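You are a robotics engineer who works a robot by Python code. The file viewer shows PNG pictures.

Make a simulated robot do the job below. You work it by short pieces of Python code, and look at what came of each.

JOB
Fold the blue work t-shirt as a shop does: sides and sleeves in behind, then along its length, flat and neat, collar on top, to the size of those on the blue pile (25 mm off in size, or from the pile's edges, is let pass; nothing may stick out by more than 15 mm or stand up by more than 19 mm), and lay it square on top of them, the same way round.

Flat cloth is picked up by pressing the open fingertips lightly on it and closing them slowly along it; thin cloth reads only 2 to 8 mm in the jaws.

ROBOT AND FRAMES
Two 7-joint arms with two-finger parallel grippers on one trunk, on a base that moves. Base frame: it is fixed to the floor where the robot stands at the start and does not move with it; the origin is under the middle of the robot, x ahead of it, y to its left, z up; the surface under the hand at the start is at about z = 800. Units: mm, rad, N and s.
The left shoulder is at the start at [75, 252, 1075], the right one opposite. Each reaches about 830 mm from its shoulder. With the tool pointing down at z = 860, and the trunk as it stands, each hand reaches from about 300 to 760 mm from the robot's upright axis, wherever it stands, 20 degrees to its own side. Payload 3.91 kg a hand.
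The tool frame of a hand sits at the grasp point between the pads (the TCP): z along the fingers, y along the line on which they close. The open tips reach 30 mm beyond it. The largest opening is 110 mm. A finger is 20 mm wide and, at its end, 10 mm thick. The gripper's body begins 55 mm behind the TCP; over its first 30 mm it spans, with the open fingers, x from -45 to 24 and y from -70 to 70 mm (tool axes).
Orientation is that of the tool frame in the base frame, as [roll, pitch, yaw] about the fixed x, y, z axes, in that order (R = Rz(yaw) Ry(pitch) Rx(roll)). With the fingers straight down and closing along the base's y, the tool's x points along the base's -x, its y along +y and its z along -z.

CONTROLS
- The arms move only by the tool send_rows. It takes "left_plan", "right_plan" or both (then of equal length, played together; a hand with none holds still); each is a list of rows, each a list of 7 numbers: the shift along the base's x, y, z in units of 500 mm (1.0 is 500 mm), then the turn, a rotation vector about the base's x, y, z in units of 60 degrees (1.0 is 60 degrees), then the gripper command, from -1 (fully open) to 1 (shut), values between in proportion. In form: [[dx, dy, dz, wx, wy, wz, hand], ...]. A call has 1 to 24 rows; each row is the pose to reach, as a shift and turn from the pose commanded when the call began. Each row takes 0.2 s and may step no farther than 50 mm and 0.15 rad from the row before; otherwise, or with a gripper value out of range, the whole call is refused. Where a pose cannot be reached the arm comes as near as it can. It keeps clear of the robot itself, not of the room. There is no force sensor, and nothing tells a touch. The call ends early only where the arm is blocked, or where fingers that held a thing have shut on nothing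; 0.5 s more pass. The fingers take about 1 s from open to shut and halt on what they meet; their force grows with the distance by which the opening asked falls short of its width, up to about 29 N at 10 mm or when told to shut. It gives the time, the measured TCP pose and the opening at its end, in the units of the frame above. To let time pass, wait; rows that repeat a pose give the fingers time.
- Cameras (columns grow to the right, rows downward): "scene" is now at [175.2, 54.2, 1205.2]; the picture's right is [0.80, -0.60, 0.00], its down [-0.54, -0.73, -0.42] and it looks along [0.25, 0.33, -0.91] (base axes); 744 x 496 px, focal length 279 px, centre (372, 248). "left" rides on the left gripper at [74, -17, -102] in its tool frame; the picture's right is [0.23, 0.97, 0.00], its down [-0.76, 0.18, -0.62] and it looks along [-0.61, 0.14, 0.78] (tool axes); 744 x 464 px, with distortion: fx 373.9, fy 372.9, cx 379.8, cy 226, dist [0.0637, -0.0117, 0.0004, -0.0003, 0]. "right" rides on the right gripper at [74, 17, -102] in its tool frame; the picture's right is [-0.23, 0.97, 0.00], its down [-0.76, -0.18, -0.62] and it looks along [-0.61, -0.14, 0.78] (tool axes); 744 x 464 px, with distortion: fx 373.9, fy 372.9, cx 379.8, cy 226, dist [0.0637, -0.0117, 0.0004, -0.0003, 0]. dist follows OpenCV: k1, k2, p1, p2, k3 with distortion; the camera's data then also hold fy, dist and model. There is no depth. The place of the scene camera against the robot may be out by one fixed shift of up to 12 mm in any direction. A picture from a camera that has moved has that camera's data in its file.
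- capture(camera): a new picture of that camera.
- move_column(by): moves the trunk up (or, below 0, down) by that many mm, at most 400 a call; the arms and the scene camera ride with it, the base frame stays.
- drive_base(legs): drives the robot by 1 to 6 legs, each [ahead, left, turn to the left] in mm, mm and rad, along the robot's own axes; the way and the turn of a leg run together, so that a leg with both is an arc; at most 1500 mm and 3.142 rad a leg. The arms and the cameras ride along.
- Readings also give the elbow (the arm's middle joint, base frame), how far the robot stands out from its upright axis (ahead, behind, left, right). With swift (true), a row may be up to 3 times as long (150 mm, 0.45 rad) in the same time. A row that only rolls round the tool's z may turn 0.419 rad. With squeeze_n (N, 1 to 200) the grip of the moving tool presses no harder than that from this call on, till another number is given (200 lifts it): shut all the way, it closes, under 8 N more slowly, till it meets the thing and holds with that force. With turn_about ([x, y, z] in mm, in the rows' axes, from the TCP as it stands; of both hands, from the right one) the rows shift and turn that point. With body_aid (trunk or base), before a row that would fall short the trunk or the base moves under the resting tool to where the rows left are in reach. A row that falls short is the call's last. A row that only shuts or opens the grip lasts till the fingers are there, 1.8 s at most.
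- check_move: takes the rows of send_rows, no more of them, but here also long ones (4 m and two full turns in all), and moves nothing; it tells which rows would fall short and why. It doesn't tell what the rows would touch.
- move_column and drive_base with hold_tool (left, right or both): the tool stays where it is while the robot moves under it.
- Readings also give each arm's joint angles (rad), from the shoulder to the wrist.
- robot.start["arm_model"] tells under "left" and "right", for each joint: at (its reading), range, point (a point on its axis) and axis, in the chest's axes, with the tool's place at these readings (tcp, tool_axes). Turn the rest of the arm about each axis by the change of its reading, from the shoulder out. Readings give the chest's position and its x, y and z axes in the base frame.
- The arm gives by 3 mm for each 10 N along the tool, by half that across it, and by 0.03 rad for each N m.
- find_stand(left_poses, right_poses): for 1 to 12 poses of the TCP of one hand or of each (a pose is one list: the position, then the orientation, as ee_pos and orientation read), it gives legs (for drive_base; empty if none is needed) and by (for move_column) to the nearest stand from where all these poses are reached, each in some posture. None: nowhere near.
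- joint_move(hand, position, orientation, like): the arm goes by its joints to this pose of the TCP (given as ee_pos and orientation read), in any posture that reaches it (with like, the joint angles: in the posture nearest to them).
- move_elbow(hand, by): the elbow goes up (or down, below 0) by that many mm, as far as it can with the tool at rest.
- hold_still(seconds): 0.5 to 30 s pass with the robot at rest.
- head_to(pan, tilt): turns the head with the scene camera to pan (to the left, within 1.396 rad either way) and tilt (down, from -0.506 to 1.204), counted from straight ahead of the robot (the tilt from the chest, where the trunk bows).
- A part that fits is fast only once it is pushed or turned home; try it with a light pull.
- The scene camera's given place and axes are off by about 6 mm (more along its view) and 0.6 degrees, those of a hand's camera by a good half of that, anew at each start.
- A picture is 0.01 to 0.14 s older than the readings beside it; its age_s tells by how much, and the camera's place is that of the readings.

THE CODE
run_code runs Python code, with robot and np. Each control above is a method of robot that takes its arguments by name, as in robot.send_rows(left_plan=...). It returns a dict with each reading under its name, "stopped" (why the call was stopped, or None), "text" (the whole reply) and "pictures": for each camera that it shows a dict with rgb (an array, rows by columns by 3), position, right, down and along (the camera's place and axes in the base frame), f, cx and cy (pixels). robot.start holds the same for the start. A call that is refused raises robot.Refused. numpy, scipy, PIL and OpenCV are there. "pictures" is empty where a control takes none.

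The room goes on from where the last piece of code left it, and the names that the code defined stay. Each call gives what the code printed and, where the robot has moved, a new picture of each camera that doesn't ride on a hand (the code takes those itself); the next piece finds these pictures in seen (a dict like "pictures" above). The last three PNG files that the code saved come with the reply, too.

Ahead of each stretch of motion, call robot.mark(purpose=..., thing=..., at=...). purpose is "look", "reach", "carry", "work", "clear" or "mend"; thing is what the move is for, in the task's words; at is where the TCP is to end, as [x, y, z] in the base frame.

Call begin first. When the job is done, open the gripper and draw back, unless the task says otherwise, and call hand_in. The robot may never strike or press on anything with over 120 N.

Request:
begin()

```text
The code runs in /workdir/runs/start0.
t: 0.0
left_ee_pos: [396.6, 427.0, 1102.3]
left_orientation: [3.138, 0.007, -3.136]
left_grip_width: 109.9
left_joint angles: [0.436, 2.014, 0.478, 1.89, 2.1, -1.731, 0.501]
left_elbow: [118.8, 547.1, 1227.0]
right_ee_pos: [493.4, 62.0, 1047.6]
right_orientation: [-3.136, -0.005, 3.136]
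right_grip_width: 109.9
right_joint angles: [2.409, -0.002, -1.457, 1.281, -1.318, 1.763, -1.812]
right_elbow: [393.1, -221.1, 1173.0]
trunk travel left (down, up): [-339.0, 175.0]
robot x, y, heading: [3.2, 1.3, -0.003]
stands out: [540.0, 310.0, 620.0, 310.0]
chest position: [58.0, -0.1, 1085.8]
chest axes: [[0.8533, 0.0, -0.5215], [0.0, 1.0, 0.0], [0.5215, 0.0, 0.8533]]
head pan, tilt: [0.932, 1.141]
at 0 s; pictures: scene
```

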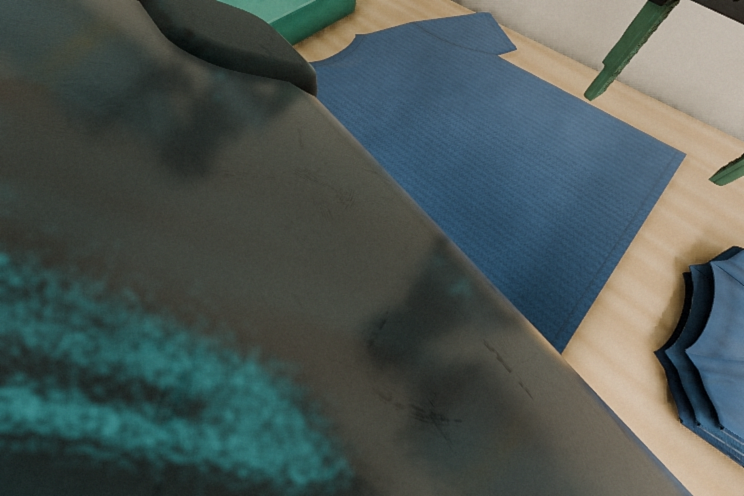

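```python
from PIL import Image
import json
def save(p,name):
    Image.fromarray(p['rgb']).save(name)
print(robot.start.keys())
for k,v in robot.start.items():
    if k not in('pictures','text'): print(k,v)
for c in ['left','right']:
    r=robot.capture(camera=c)
    p=r['pictures'][c]; save(p,c+'.png')
    print({k:v for k,v in p.items() if k!='rgb'})
print({k:v for k,v in robot.start['pictures']['scene'].items() if k!='rgb'})
```

```text
dict_keys(['stopped', 'text', 't', 'left_ee_pos', 'left_orientation', 'left_grip_width', 'left_joint angles', 'left_elbow', 'right_ee_pos', 'right_orientation', 'right_grip_width', 'right_joint angles', 'right_elbow', 'trunk travel left (down, up)', 'robot x, y, heading', 'stands out', 'chest position', 'chest axes', 'head pan, tilt', 'pictures', 'arm_model'])
stopped None
t 0.0
left_ee_pos [396.6, 427.0, 1102.3]
left_orientation [3.138, 0.007, -3.136]
left_grip_width 109.9
left_joint angles [0.436, 2.014, 0.478, 1.89, 2.1, -1.731, 0.501]
left_elbow [118.8, 547.1, 1227.0]
right_ee_pos [493.4, 62.0, 1047.6]
right_orientation [-3.136, -0.005, 3.136]
right_grip_width 109.9
right_joint angles [2.409, -0.002, -1.457, 1.281, -1.318, 1.763, -1.812]
right_elbow [393.1, -221.1, 1173.0]
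trunk travel left (down, up) [-339.0, 175.0]
robot x, y, heading [3.2, 1.3, -0.003]
stands out [540.0, 310.0, 620.0, 310.0]
chest position [58.0, -0.1, 1085.8]
chest axes [[0.8533, 0.0, -0.5215], [0.0, 1.0, 0.0], [0.5215, 0.0, 0.8533]]
head pan, tilt [0.932, 1.141]
arm_model {'left': {'at': [0.43651, 2.01376, 0.47805, 1.88967, 2.09876, -1.73137, 0.50073], 'range': [[-1.15192, 2.96706], [-0.40143, 2.56563], [-2.56563, 2.56563], [0.03491, 2.51327], [-2.86234, 2.86234], [-2.00713, 2.00713], [-3.00197, 3.00197]], 'point': [[20.0, 182.0, 0.0], [20.0, 252.0, 0.0], [1.9, 342.2, 38.8], [-21.5, 546.8, 151.8], [43.6, 524.4, 228.2], [180.2, 426.1, 352.0], [209.2, 426.3, 305.2]], 'axis': [[0.0, -1.0, 0.0], [0.9062, 0.0, 0.4228], [0.1812, -0.9035, -0.3884], [0.7561, 0.3806, -0.5325], [-0.654, 0.4704, -0.5924], [-0.4025, -0.8795, -0.254], [-0.5278, -0.0038, 0.8494]], 'slides': [False, False, False, False, False, False, False], 'tcp': [280.5, 426.9, 190.6], 'tool_axes': [[-0.8494, -0.0048, -0.5278], [-0.006, 1.0, 0.0007], [0.5278, 0.0038, -0.8494]]}, 'right': {'at': [2.40786, -0.00227, -1.457, 1.28194, -1.31825, 1.76261, -1.81235], 'range': [[-1.15192, 2.96706], [-0.40143, 2.56563], [-2.56563, 2.56563], [0.03491, 2.51327], [-2.86234, 2.86234], [-2.00713, 2.00713], [-3.00197, 3.00197]], 'point': [[20.0, -182.0, 0.0], [20.0, -252.0, 0.0], [86.9, -251.8, 74.2], [240.3, -221.4, 249.4], [270.9, -136.2, 297.9], [293.6, 62.9, 357.0], [322.0, 62.6, 310.0]], 'axis': [[0.0, -1.0, 0.0], [0.7427, 0.0, -0.6696], [0.6696, 0.0023, 0.7427], [-0.7377, -0.1136, 0.6655], [0.1084, 0.953, 0.2829], [-0.8296, 0.2435, -0.5025], [0.5171, -0.0047, -0.8559]], 'slides': [False, False, False, False, False, False, False], 'tcp': [391.8, 62.0, 194.4], 'tool_axes': [[-0.8559, 0.0044, -0.5171], [0.0062, 1.0, -0.0018],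 [0.5171, -0.0047, -0.8559]]}}
{'position': array([ 321. ,  408. , 1202.9]), 'right': array([-0.2317,  0.9728,  0.0021]), 'down': array([0.7558, 0.1787, 0.6299]), 'along': array([ 0.6124,  0.1474, -0.7766]), 'f': 373.9, 'cx': 379.8, 'cy': 226.0, 'fy': 372.9, 'dist': array([ 0.0637, -0.0117,  0.0004, -0.0003,  0.    ]), 'model': 'radial', 'age_s': 0.026}
{'position': array([ 420.1,   80.1, 1150.3]), 'right': array([ 0.2317,  0.9727, -0.0054]), 'down': array([ 0.7637, -0.1785,  0.6204]), 'along': array([ 0.6025, -0.1479, -0.7843]), 'f': 373.9, 'cx': 379.8, 'cy': 226.0, 'fy': 372.9, 'dist': array([ 0.0637, -0.0117,  0.0004, -0.0003,  0.    ]), 'model': 'radial', 'age_s': 0.038}
{'position': array([ 175.2,   54.2, 1205.2]), 'right': array([ 0.8027, -0.5964,  0.    ]), 'down': array([-0.5425, -0.7301, -0.4156]), 'along': array([ 0.2479,  0.3336, -0.9095]), 'f': 278.6, 'cx': 372.0, 'cy': 248.0, 'age_s': 0.04}
at 0 s; pictures: left.png, right.png
```

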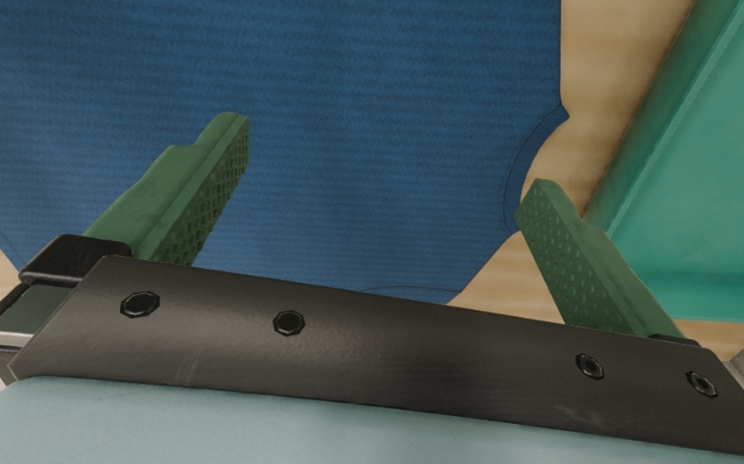

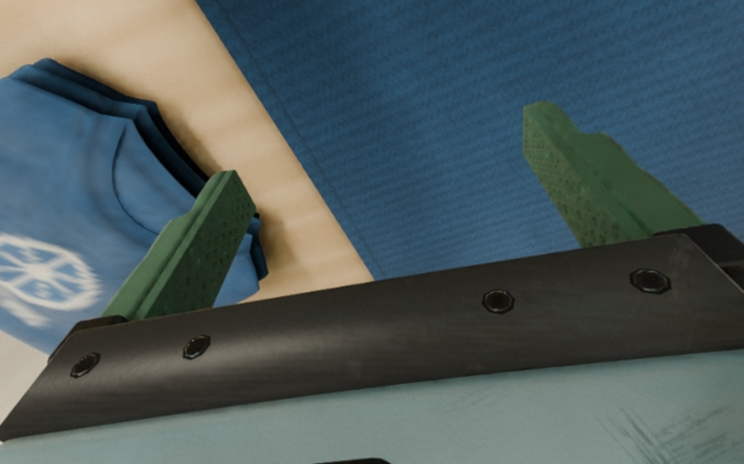

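```python
robot.mark(purpose="look",thing="blue t-shirt and blue pile",at=[493,62,1048])
r=robot.head_to(pan=0.15,tilt=1.0)
print(r['text'])
```

```text
t: 1.5
left_ee_pos: [396.6, 427.0, 1102.3]
left_orientation: [3.138, 0.007, -3.136]
left_grip_width: 109.9
left_joint angles: [0.436, 2.014, 0.478, 1.89, 2.1, -1.731, 0.501]
left_elbow: [118.8, 547.1, 1227.0]
right_ee_pos: [493.4, 62.0, 1047.6]
right_orientation: [-3.136, -0.005, 3.136]
right_grip_width: 109.9
right_joint angles: [2.409, -0.002, -1.457, 1.281, -1.318, 1.763, -1.812]
right_elbow: [393.1, -221.1, 1173.0]
trunk travel left (down, up): [-339.0, 175.0]
robot x, y, heading: [3.2, 1.3, -0.003]
stands out: [540.0, 310.0, 620.0, 310.0]
chest position: [58.0, -0.1, 1085.8]
chest axes: [[0.8533, 0.0, -0.5215], [0.0, 1.0, 0.0], [0.5215, 0.0, 0.8533]]
head pan, tilt: [0.148, 1.0]
at 2 s; pictures: scene
```

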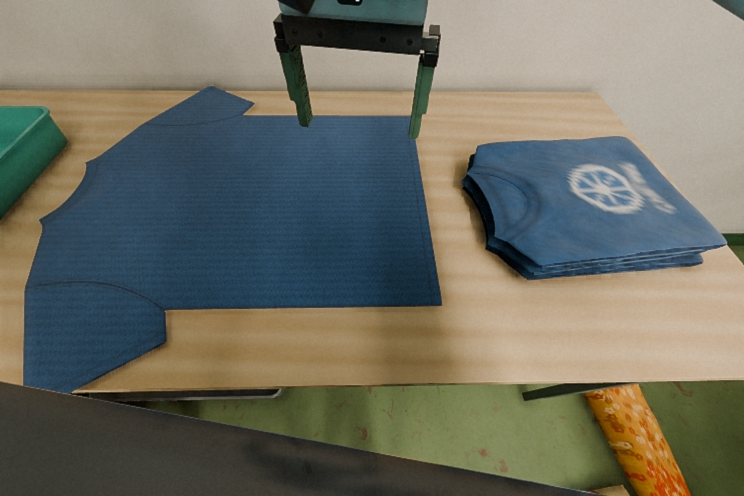

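```python
import cv2
from PIL import ImageDraw
def proj(p,P):
    P=np.asarray(P,float); d=P-p['position']
    x=d@p['right']; y=d@p['down']; z=d@p['along']
    u=x/z; v=y/z
    if 'dist' in p:
        k1,k2,p1,p2,k3=p['dist']; r2=u*u+v*v; s=1+k1*r2+k2*r2**2+k3*r2**3
        u,v=u*s+2*p1*u*v+p2*(r2+2*u*u), v*s+p1*(r2+2*v*v)+2*p2*u*v
        bad=(r2>2.2)
        u=np.where(bad,99,u)
    u=np.where(z<=0,99,u)
    return np.stack([p['cx']+p['f']*u,p['cy']+p.get('fy',p['f'])*v],-1)
def ray(p,u,v):
    x=(u-p['cx'])/p['f']; y=(v-p['cy'])/p.get('fy',p['f'])
    if 'dist' in p:
        x,y=cv2.undistortPoints(np.array([[[x,y]]],float),np.eye(3),np.array(p['dist']))[0,0]
    d=p['along']+x*p['right']+y*p['down']; return d/np.linalg.norm(d)
def hit(p,u,v,z=800):
    d=ray(p,u,v); return p['position']+d*(z-p['position'][2])/d[2]
def ortho(p,z=800,xr=(100,900),yr=(-600,800),s=1.0,name=None,grid=100):
    xs=np.arange(xr[1],xr[0],-1/s); ys=np.arange(yr[1],yr[0],-1/s)
    X,Y=np.meshgrid(xs,ys,indexing='ij')
    uv=proj(p,np.stack([X,Y,np.full_like(X,z)],-1)).astype(np.float32)
    im=cv2.remap(p['rgb'],uv[...,0],uv[...,1],cv2.INTER_CUBIC)
    if name:
        I=Image.fromarray(im); D=ImageDraw.Draw(I,'RGBA')
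        if grid:
            for x in range(int(np.ceil(xr[0]/grid))*grid,int(xr[1]),grid):
                D.line([(0,(xr[1]-x)*s),(I.width,(xr[1]-x)*s)],fill=(255,255,0,70)); D.text((2,(xr[1]-x)*s),str(x),fill=(255,0,0,255))
            for y in range(int(np.ceil(yr[0]/grid))*grid,int(yr[1]),grid):
                D.line([((yr[1]-y)*s,0),((yr[1]-y)*s,I.height)],fill=(255,255,0,70)); D.text(((yr[1]-y)*s+2,2),str(y),fill=(255,0,0,255))
        I.save(name)
    return im
def crop(p,box,s,name):
    I=Image.fromarray(p['rgb']).crop(box); I.resize((I.width*s,I.height*s),Image.BICUBIC).save(name)
S0=seen['scene']; print({k:v for k,v in S0.items() if k!='rgb'})
ortho(S0,name='o.png')
crop(S0,(440,110,744,310),4,'c.png')
L0=robot.capture(camera='left')['pictures']['left'];R0=robot.capture(camera='right')['pictures']['right']
crop(S0,(0,60,460,420),3,'d.png')
```

```text
{'position': array([ 213.4,   11.8, 1215.7]), 'right': array([ 0.1484, -0.9889,  0.    ]), 'down': array([-0.8318, -0.1248, -0.5409]), 'along': array([ 0.5349,  0.0803, -0.8411]), 'f': 278.6, 'cx': 372.0, 'cy': 248.0, 'age_s': 0.024}
at 2 s; pictures: o.png, c.png, d.png
```

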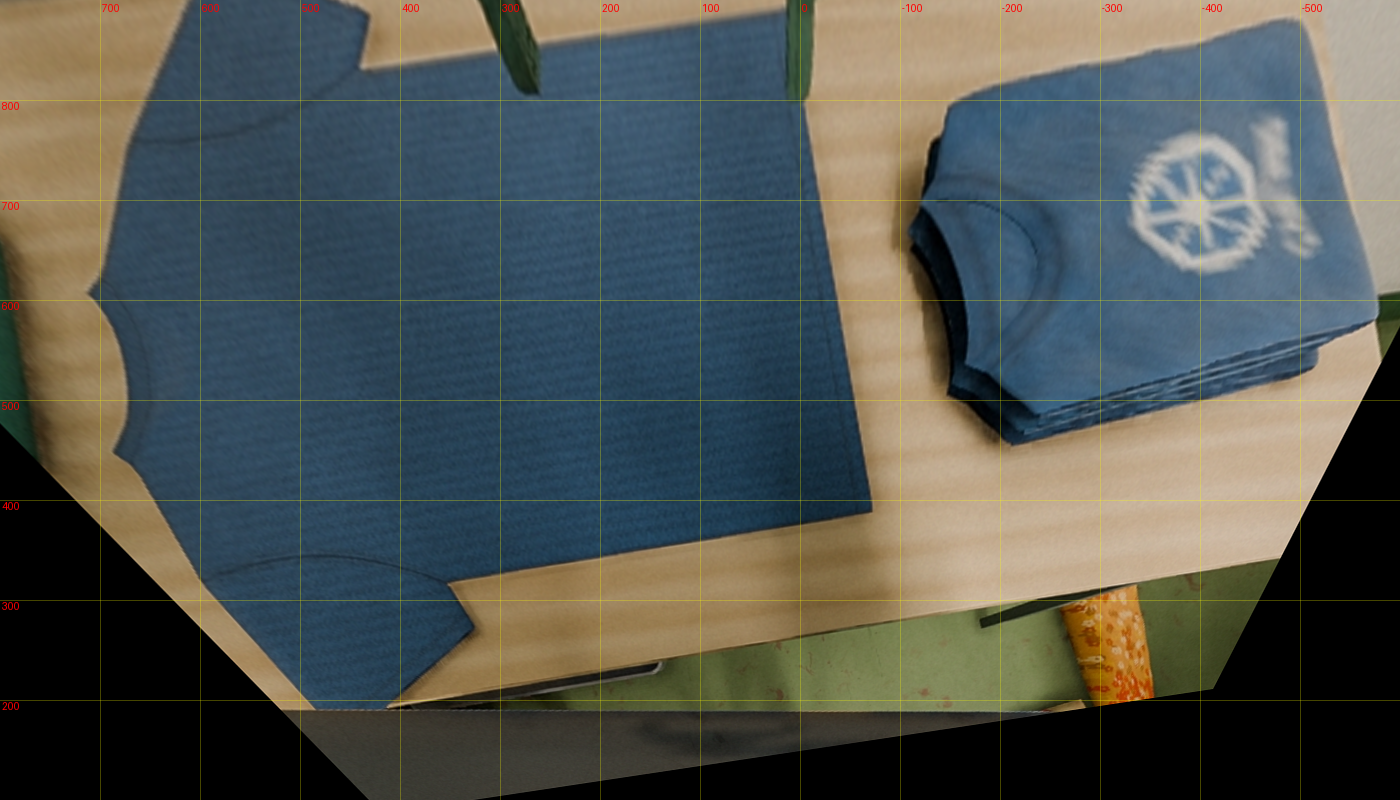

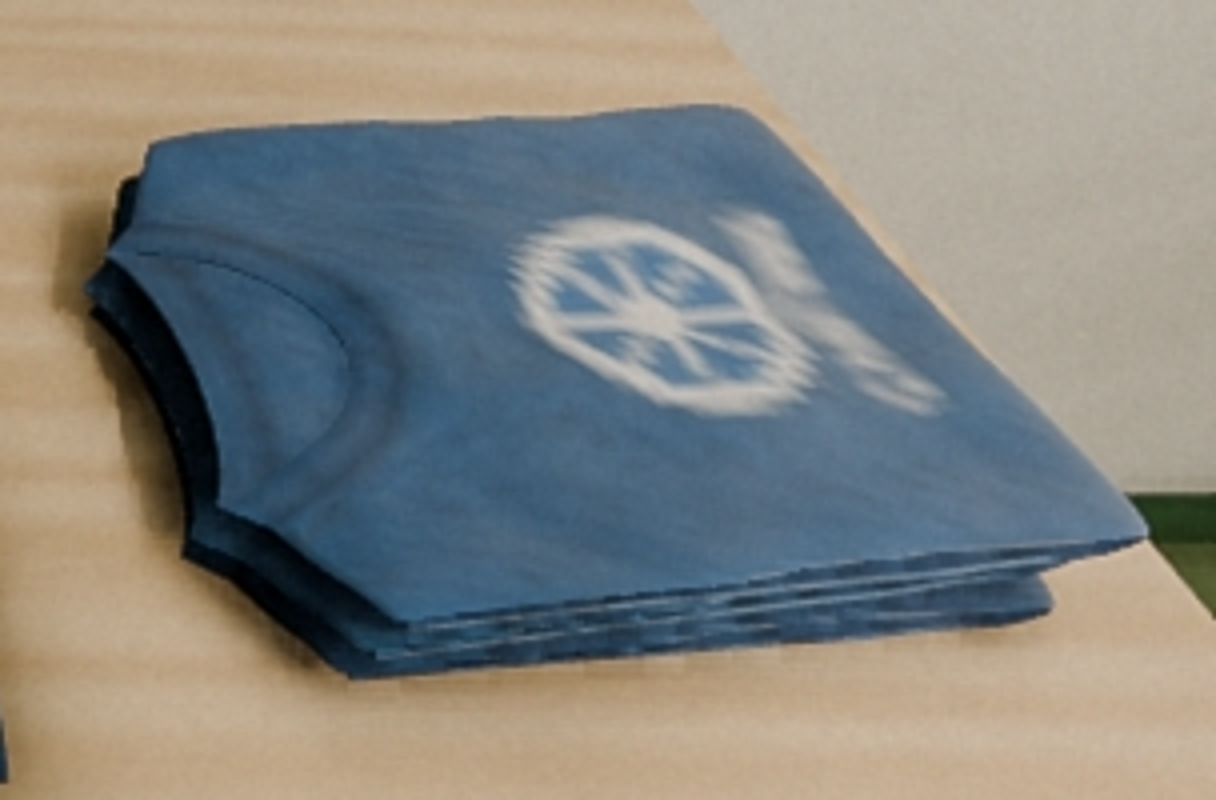

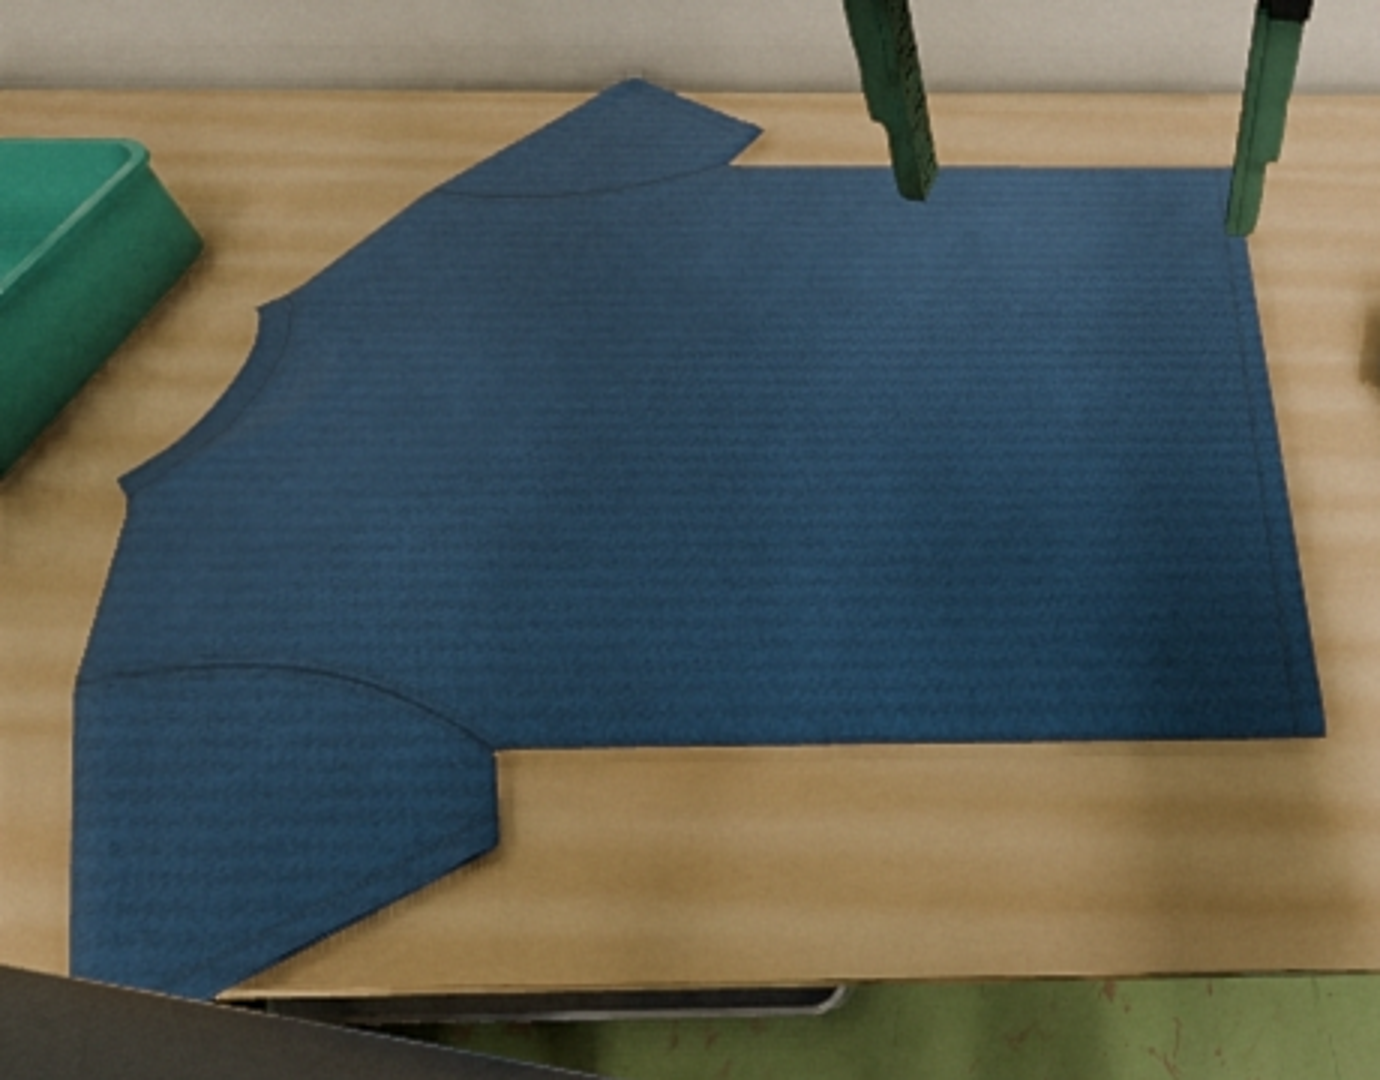

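```python
Sa=robot.start['pictures']['scene']
ortho(Sa,xr=(100,1150),yr=(-300,1000),name='a.png')
ortho(L0,xr=(100,1150),yr=(-300,1000),name='b.png')
ortho(R0,xr=(100,1150),yr=(-600,700),name='c.png')
```

```text
at 2 s; pictures: a.png, b.png, c.png
```

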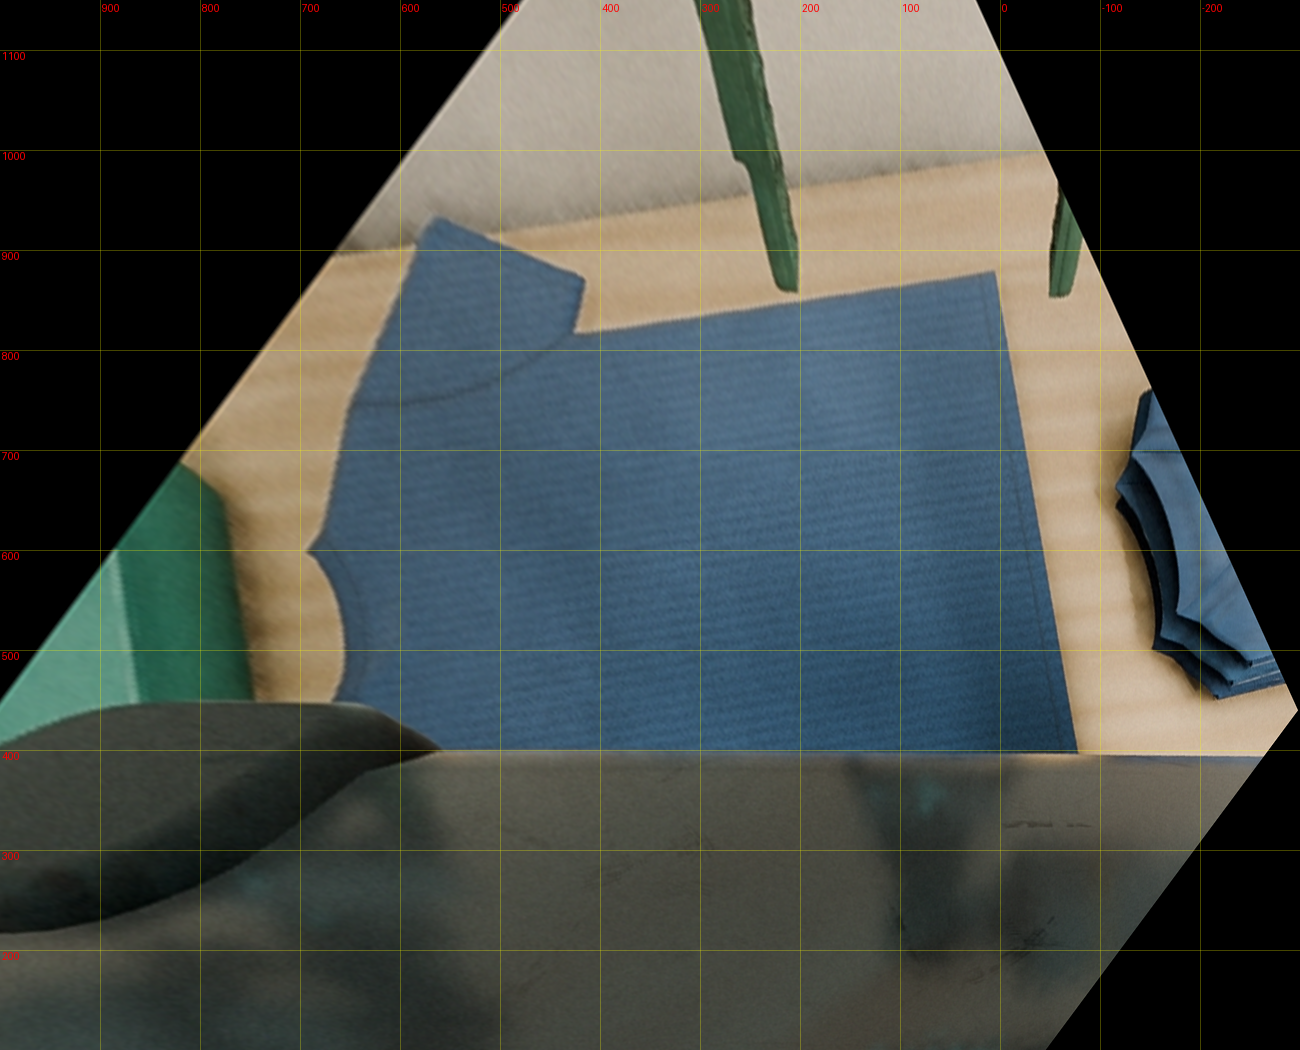

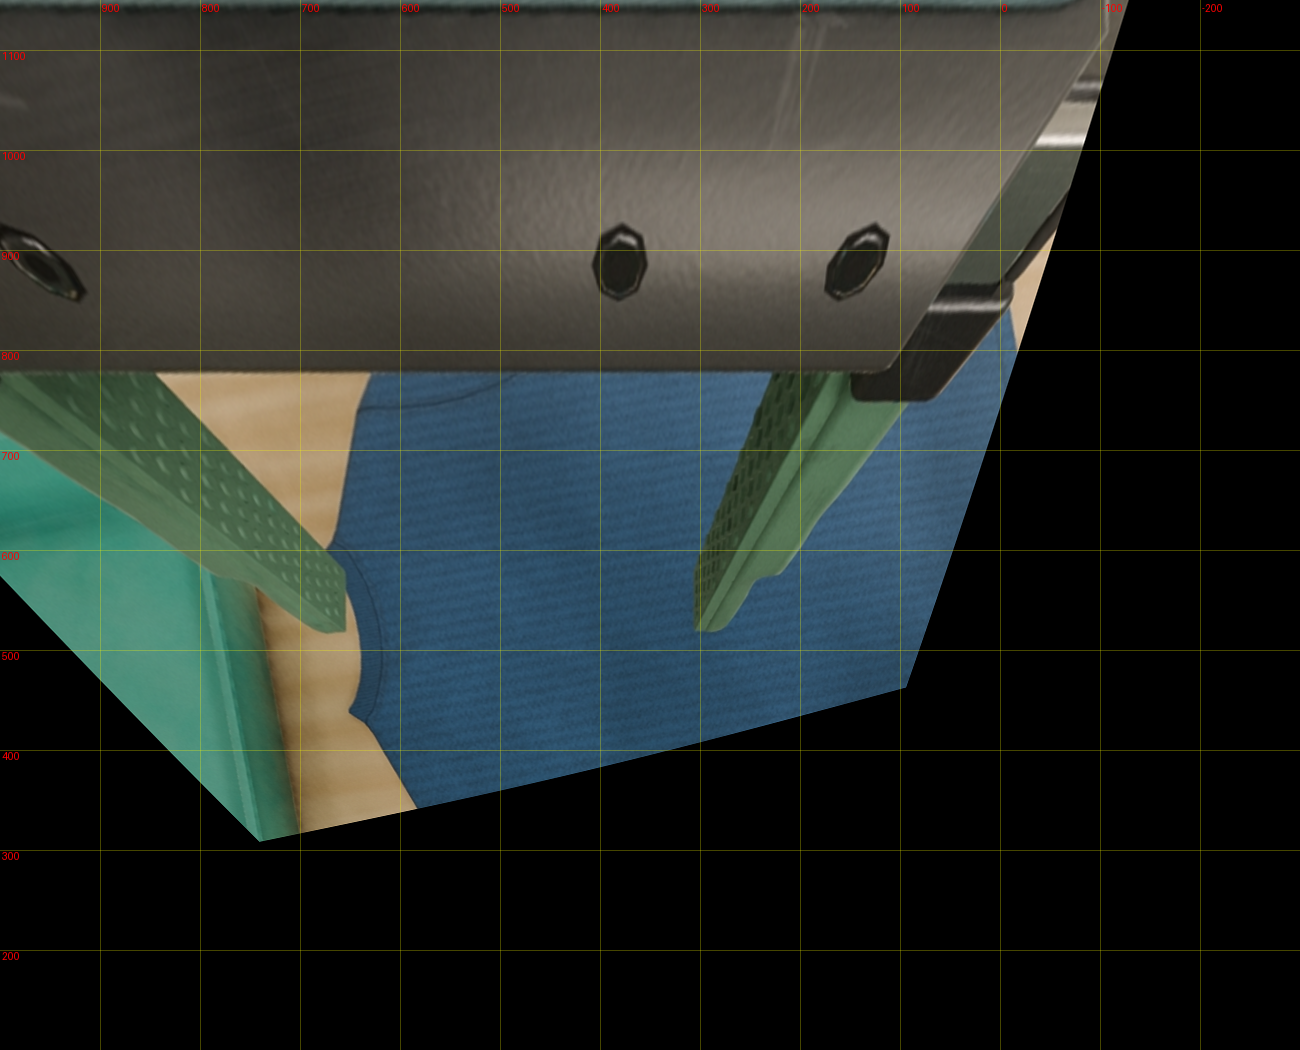

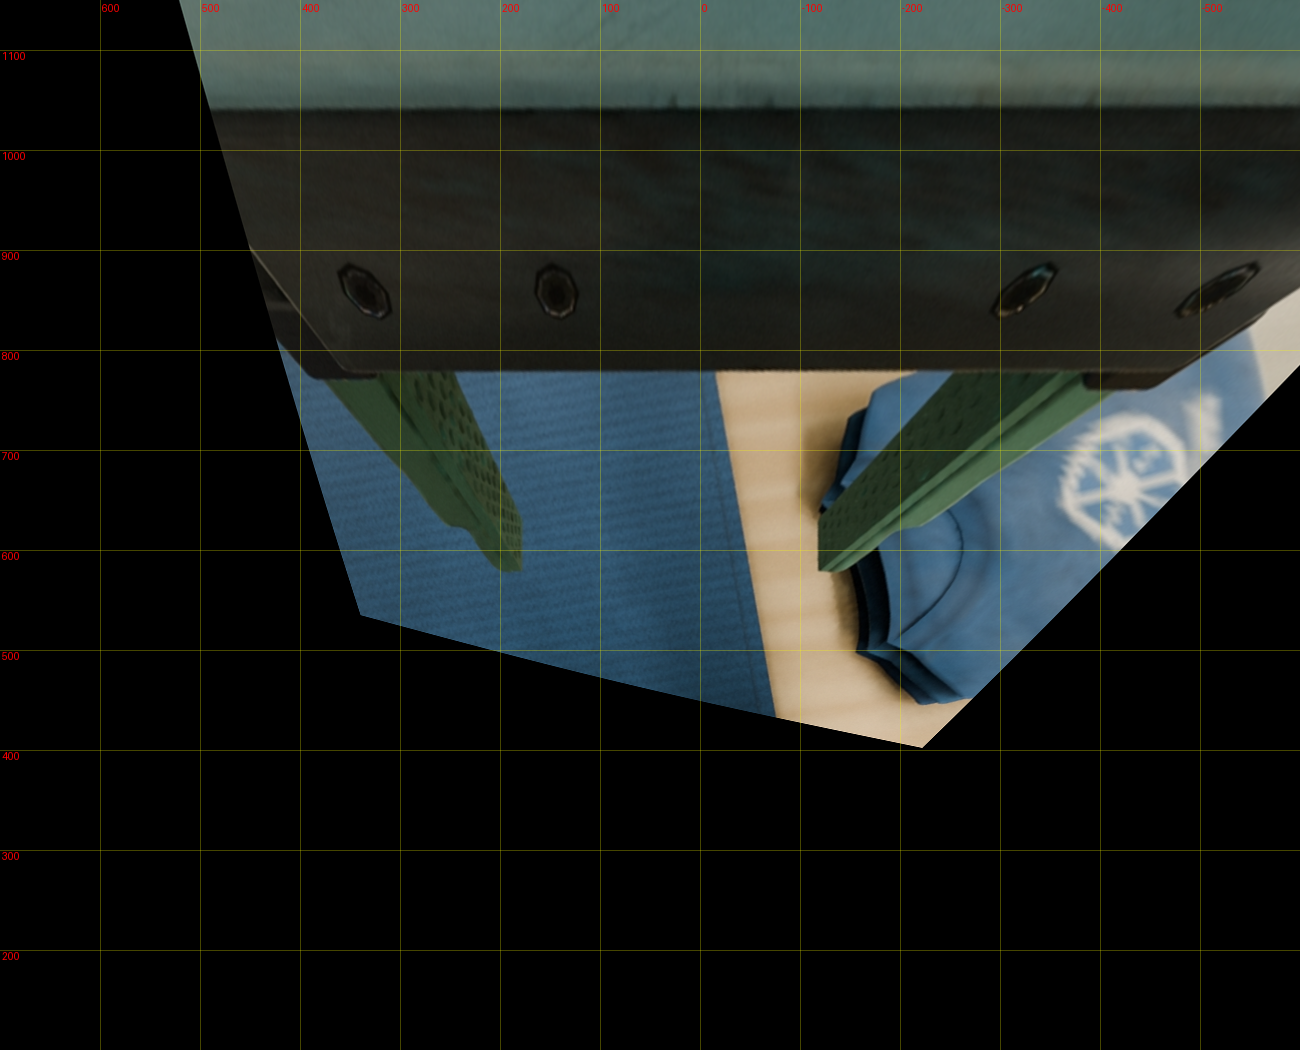

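```python
from scipy.spatial.transform import Rotation as Rot
def rpy(R): return Rot.from_matrix(R).as_euler('xyz')
def Rm(o): return Rot.from_euler('xyz',o).as_matrix()
def Rz(a): return Rot.from_rotvec([0,0,a]).as_matrix()
def Ry(a): return Rot.from_rotvec([0,a,0]).as_matrix()
def Rx(a): return Rot.from_rotvec([a,0,0]).as_matrix()
D0=np.diag([-1.,1,-1])
TH=0.163
def uv2xy(u,v,z): return Rz(TH)@np.array([u,v,z],float)
for tilt in [0,0.4,0.75]:
    R=Rz(TH)@Ry(-tilt)@D0
    lp=list(uv2xy(975,385,803)-30*R[:,2])+list(rpy(R))
    rp=list(uv2xy(850,-110,803)-30*R[:,2])+list(rpy(R))
    r=robot.find_stand(left_poses=[lp],right_poses=[rp])
    print(tilt,r['text'] if isinstance(r,dict) else r)
for u in [700,740,780,820,860]:
    R=D0
    r=robot.find_stand(left_poses=[[u,252,830]+list(rpy(R))])
    print(u,r['text'] if isinstance(r,dict) else r)
for u in [740,800,860]:
    d=(np.array([u,252,830])-np.array(robot.start['left_ee_pos']))/500
    print(robot.check_move(left_plan=[list(d)+[0,0,0,-1]])['text'])
crop(S0,(0,340,744,496),2,'a.png')
```

```text
0 legs: None
by: None
0.4 legs: None
by: None
0.75 legs: [[225.0, 0.0, 0.0]]
by: 100.0
700 legs: [[150.0, 0.0, 0.0]]
by: 0.0
740 legs: [[150.0, 0.0, 0.0]]
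by: 0.0
780 legs: [[150.0, 0.0, 0.0], [0.0, 0.0, -0.262]]
by: 0.0
820 legs: [[225.0, 0.0, 0.0], [0.0, 0.0, -0.262]]
by: 100.0
860 legs: [[225.0, -75.0, 0.0], [0.0, 0.0, -0.524]]
by: 100.0
left hand would fall short: row 1 (row 1: joint 2 at its end (1 is at the shoulder); short by 114.0 mm and 0.0 rad; the last pose is in reach with the trunk moved by -150.0 mm; with body_aid the robot looks for a place from which the rows are in reach)
left hand would fall short: row 1 (row 1: joint 2 at its end (1 is at the shoulder); short by 177.0 mm and 0.0 rad; no clear posture reaches the last pose from here; it does with the base 200.0 mm ahead and 0.0 to the left; with body_aid the robot looks for a place from which the rows are in reach)
left hand would fall short: row 1 (row 1: joint 2 at its end (1 is at the shoulder); short by 240.0 mm and 0.0 rad; no clear posture reaches the last pose from here; it does with the base 200.0 mm ahead and 0.0 to the left; with body_aid the robot looks for a place from which the rows are in reach)
at 2 s; pictures: scene, a.png
```

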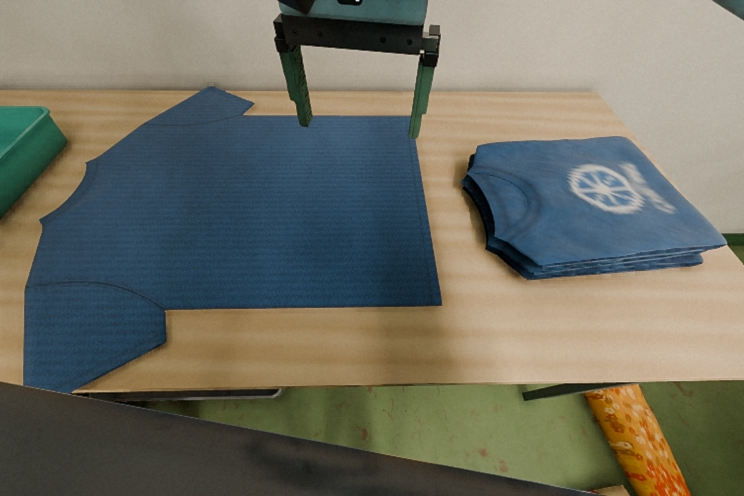

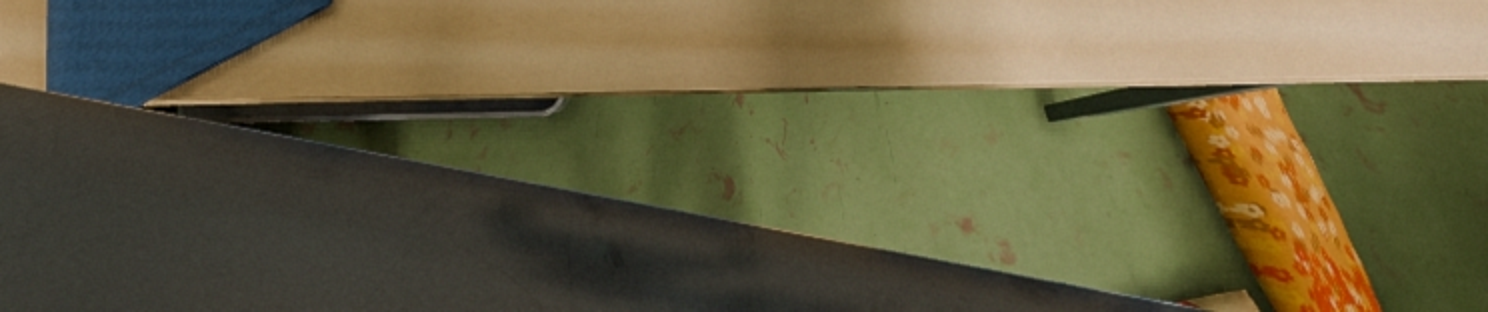

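```python
def sheet(items,name,h=14,s=9,cols=5):
    n=len(items); W=2*h*s; rows=(n+cols-1)//cols
    O=Image.new('RGB',(cols*(W+4),rows*(W+4)),'white')
    for i,(p,u,v,lab) in enumerate(items):
        u=int(round(u)); v=int(round(v))
        I=Image.fromarray(p['rgb']).crop((u-h,v-h,u+h,v+h)).resize((W,W),Image.BICUBIC)
        D=ImageDraw.Draw(I,'RGBA')
        for k in range(-10,11,5):
            c=(h+k+0.5)*s
            col=(255,0,0,150) if k==0 else (255,255,0,60)
            D.line([(c,0),(c,W)],fill=col); D.line([(0,c),(W,c)],fill=col)
        D.text((2,2),f"{lab} {u},{v}",fill=(255,255,255,255))
        O.paste(I,((i%cols)*(W+4),(i//cols)*(W+4)))
    O.save(name)
sheet([(S0,39,220,'ncol'),(S0,86,162,'fcol'),(S0,146,123,'fsh'),(S0,211,85,'ftip'),(S0,254,103,'flow'),(S0,243,115,'farm'),(S0,441,305,'nhem'),(S0,165,310,'narm'),(S0,166,342,'nlow'),(S0,25,289,'nsh'),
(S0,305,125,'fingL'),(S0,413,137,'fingR'),(S0,527,279,'pile nsh bot'),(S0,486,249,'pile ncol bot'),(S0,495,236,'pile ncol top'),(S0,466,174,'pile fcol top'),(S0,542,266,'pile nsh top'),(S0,727,244,'pile nfold'),(S0,606,190,'logo'),(S0,477,146,'pile fsh')],'a.png')
sheet([(Sa,356,35,'fcol'),(Sa,412,22,'fsh'),(Sa,489,13,'ftip'),(Sa,517,49,'flow'),(Sa,498,55,'farm'),(Sa,686,153,'fhem'),(Sa,590,98,'fingL'),(Sa,714,182,'fingR'),(Sa,681,422,'pile ncol bot'),(Sa,720,427,'pile ncol top'),(Sa,709,262,'pile fcol top'),
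(L0,569,116,'ncol'),(L0,450,303,'fsh'),(L0,240,116,'fing'),(L0,530,195,'fing'),(R0,157,102,'pile ncol bot'),(R0,133,120,'pile ncol top'),(R0,40,270,'logo'),(R0,245,190,'fing'),(R0,533,106,'fing')],'b.png')
crop(R0,(0,30,330,380),4,'c.png')
```

```text
at 2 s; pictures: a.png, b.png, c.png
```

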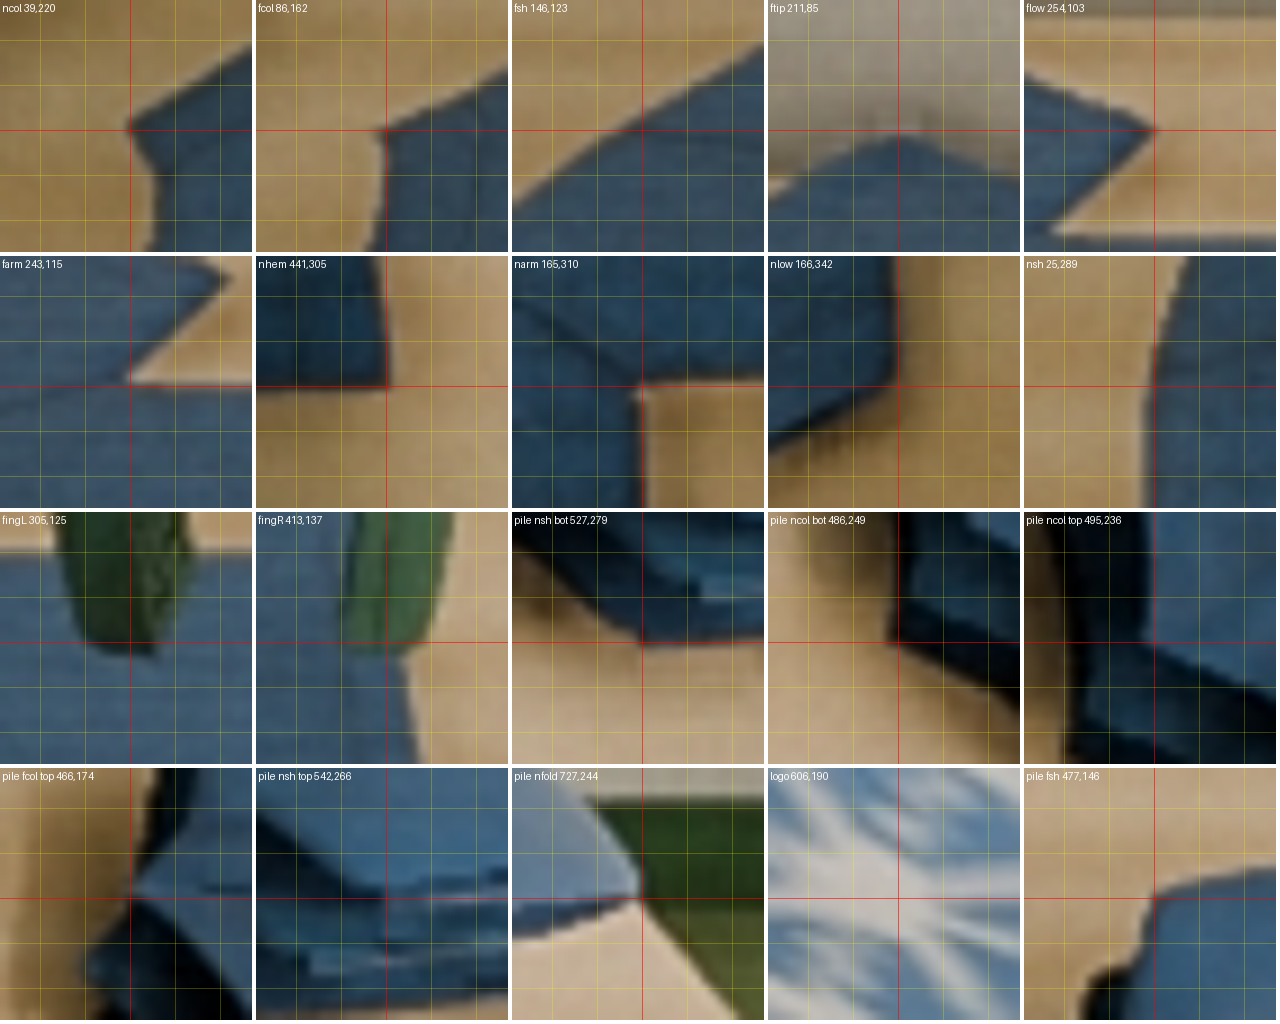

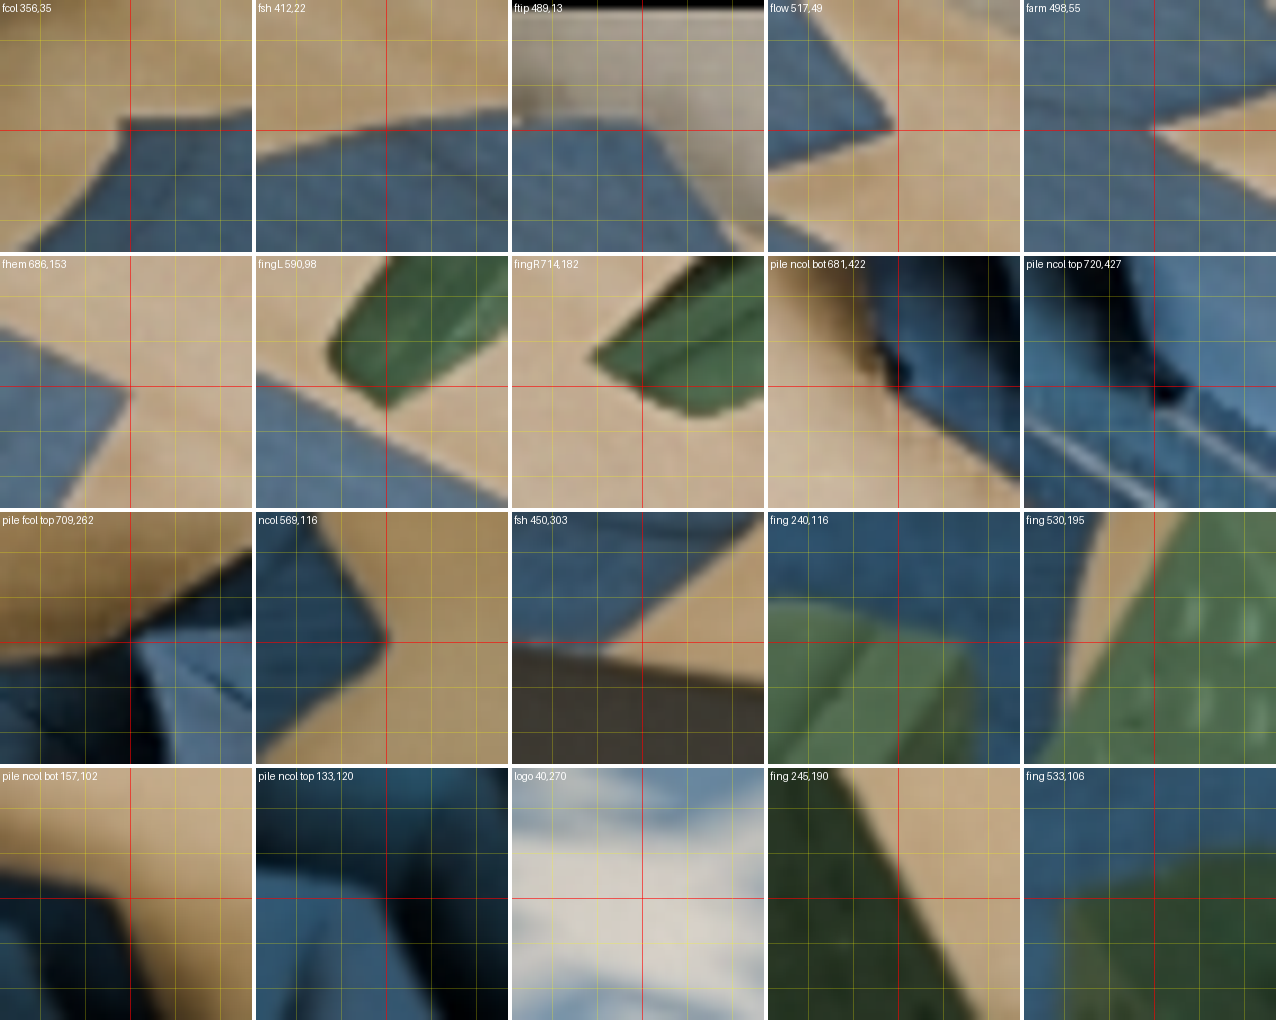

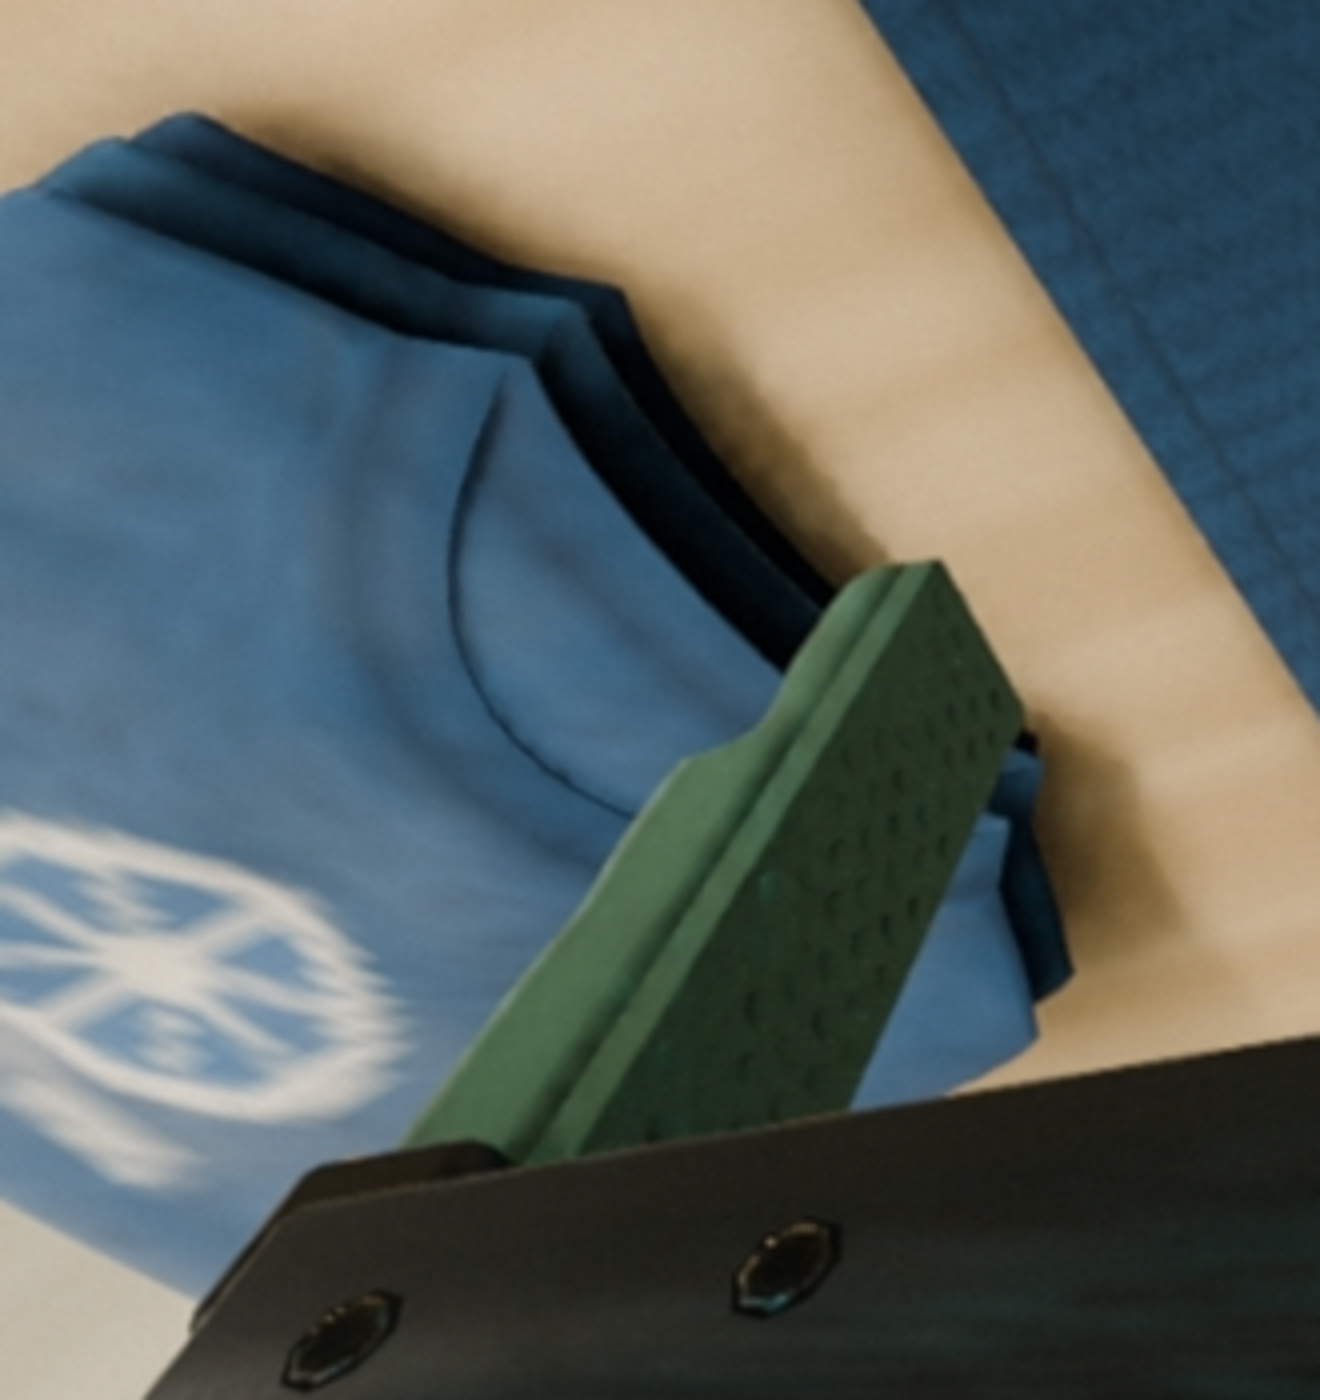

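```python
from scipy.optimize import least_squares
def corr(p,c,shift=None):
    q=dict(p); A=np.stack([p['right'],p['down'],p['along']],1)
    q['position']=p['position']+A@c[:3]+(0 if shift is None else shift)
    B=A@Rot.from_rotvec(c[3:6]).as_matrix()
    q['right'],q['down'],q['along']=B[:,0],B[:,1],B[:,2]
    return q
st=robot.start
def toolpt(rd,h,p): return np.array(rd[h+'_ee_pos'])+Rm(rd[h+'_orientation'])@np.array(p,float)
shirt_obs={'S0':dict(ncol=(38.6,219.8),fcol=(84.8,162.2),fsh=(145,122.5),flow=(254.5,103),farm=(242.5,115),nhem=(441.5,305.5),narm=(164.5,309.7),nlow=(166.3,342),nsh=(24.5,288)),
'Sa':dict(fcol=(354.8,33.7),fsh=(412,21.7),flow=(516.5,49),farm=(497.5,55),fhem=(686.3,154)),
'L0':dict(ncol=(569.3,116),fsh=(463,290))}
pile_obs={'S0':dict(nshb=(527,279.3),ncb=(484.7,248.8),nct=(494,236),fct=(466,173),nsht=(542,265.5),logo=(605,191),fsht=(477,145.7)),
'Sa':dict(fct=(709.5,261),nct=(686,351),ncb=(654,352),nshb=(680,422),nsht=(724,427)),
'R0':dict(ncb=(156,102),nct=(132,119.5),logo=(39,271.5),fct=(252,235),fsht=(259,290))}
fing=[('S0','right',(10,55,30),(308,126.6)),('S0','right',(10,-55,30),(408,138.2)),('Sa','right',(10,55,30),(590,100.7)),('Sa','right',(10,-55,30),(708,179)),
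('L0','left',(10,-55,30),(249,116.5)),('L0','left',(10,55,30),(537,179)),('L0','left',(-10,55,30),(515,215)),
('R0','right',(10,-55,30),(235,169.5)),('R0','right',(-10,-55,30),(256,209)),('R0','right',(10,55,30),(523,106))]
PIC=dict(S0=S0,Sa=Sa,L0=L0,R0=R0)
for k,h,p,o in fing: print(k,p,proj(PIC[k],toolpt(st,h,p)).round(1),o)
def edgepts(p,rows,u0,u1):
    out=[]
    for v in rows:
        a=p['rgb'][v,u0:u1].astype(float); g=a[:,0]-a[:,2]
        i=np.where((g[:-1]>10)&(g[1:]<=10))[0]
        if len(i): i=i[-1]; out.append((u0+i+(g[i]-10)/(g[i]-g[i+1]),v))
    return out
hemR=edgepts(R0,[5,60,120,200,270],180,400); print(hemR)
```

```text
S0 (10, 55, 30) [316.4 134.3] (308, 126.6)
S0 (10, -55, 30) [412.3 143.2] (408, 138.2)
Sa (10, 55, 30) [590.3 107.8] (590, 100.7)
Sa (10, -55, 30) [704.2 182.1] (708, 179)
L0 (10, -55, 30) [239.8 118.6] (249, 116.5)
L0 (10, 55, 30) [520. 178.] (537, 179)
L0 (-10, 55, 30) [498.9 216.4] (515, 215)
R0 (10, -55, 30) [241.3 174.1] (235, 169.5)
R0 (-10, -55, 30) [262.3 212.8] (256, 209)
R0 (10, 55, 30) [521.3 114.1] (523, 106)
[(np.float64(198.03703703703704), 5), (np.float64(233.38709677419354), 60), (np.float64(272.0740740740741), 120), (np.float64(323.3636363636364), 200), (np.float64(367.84615384615387), 270)]
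at 2 s; pictures: none, as the robot has not moved
```

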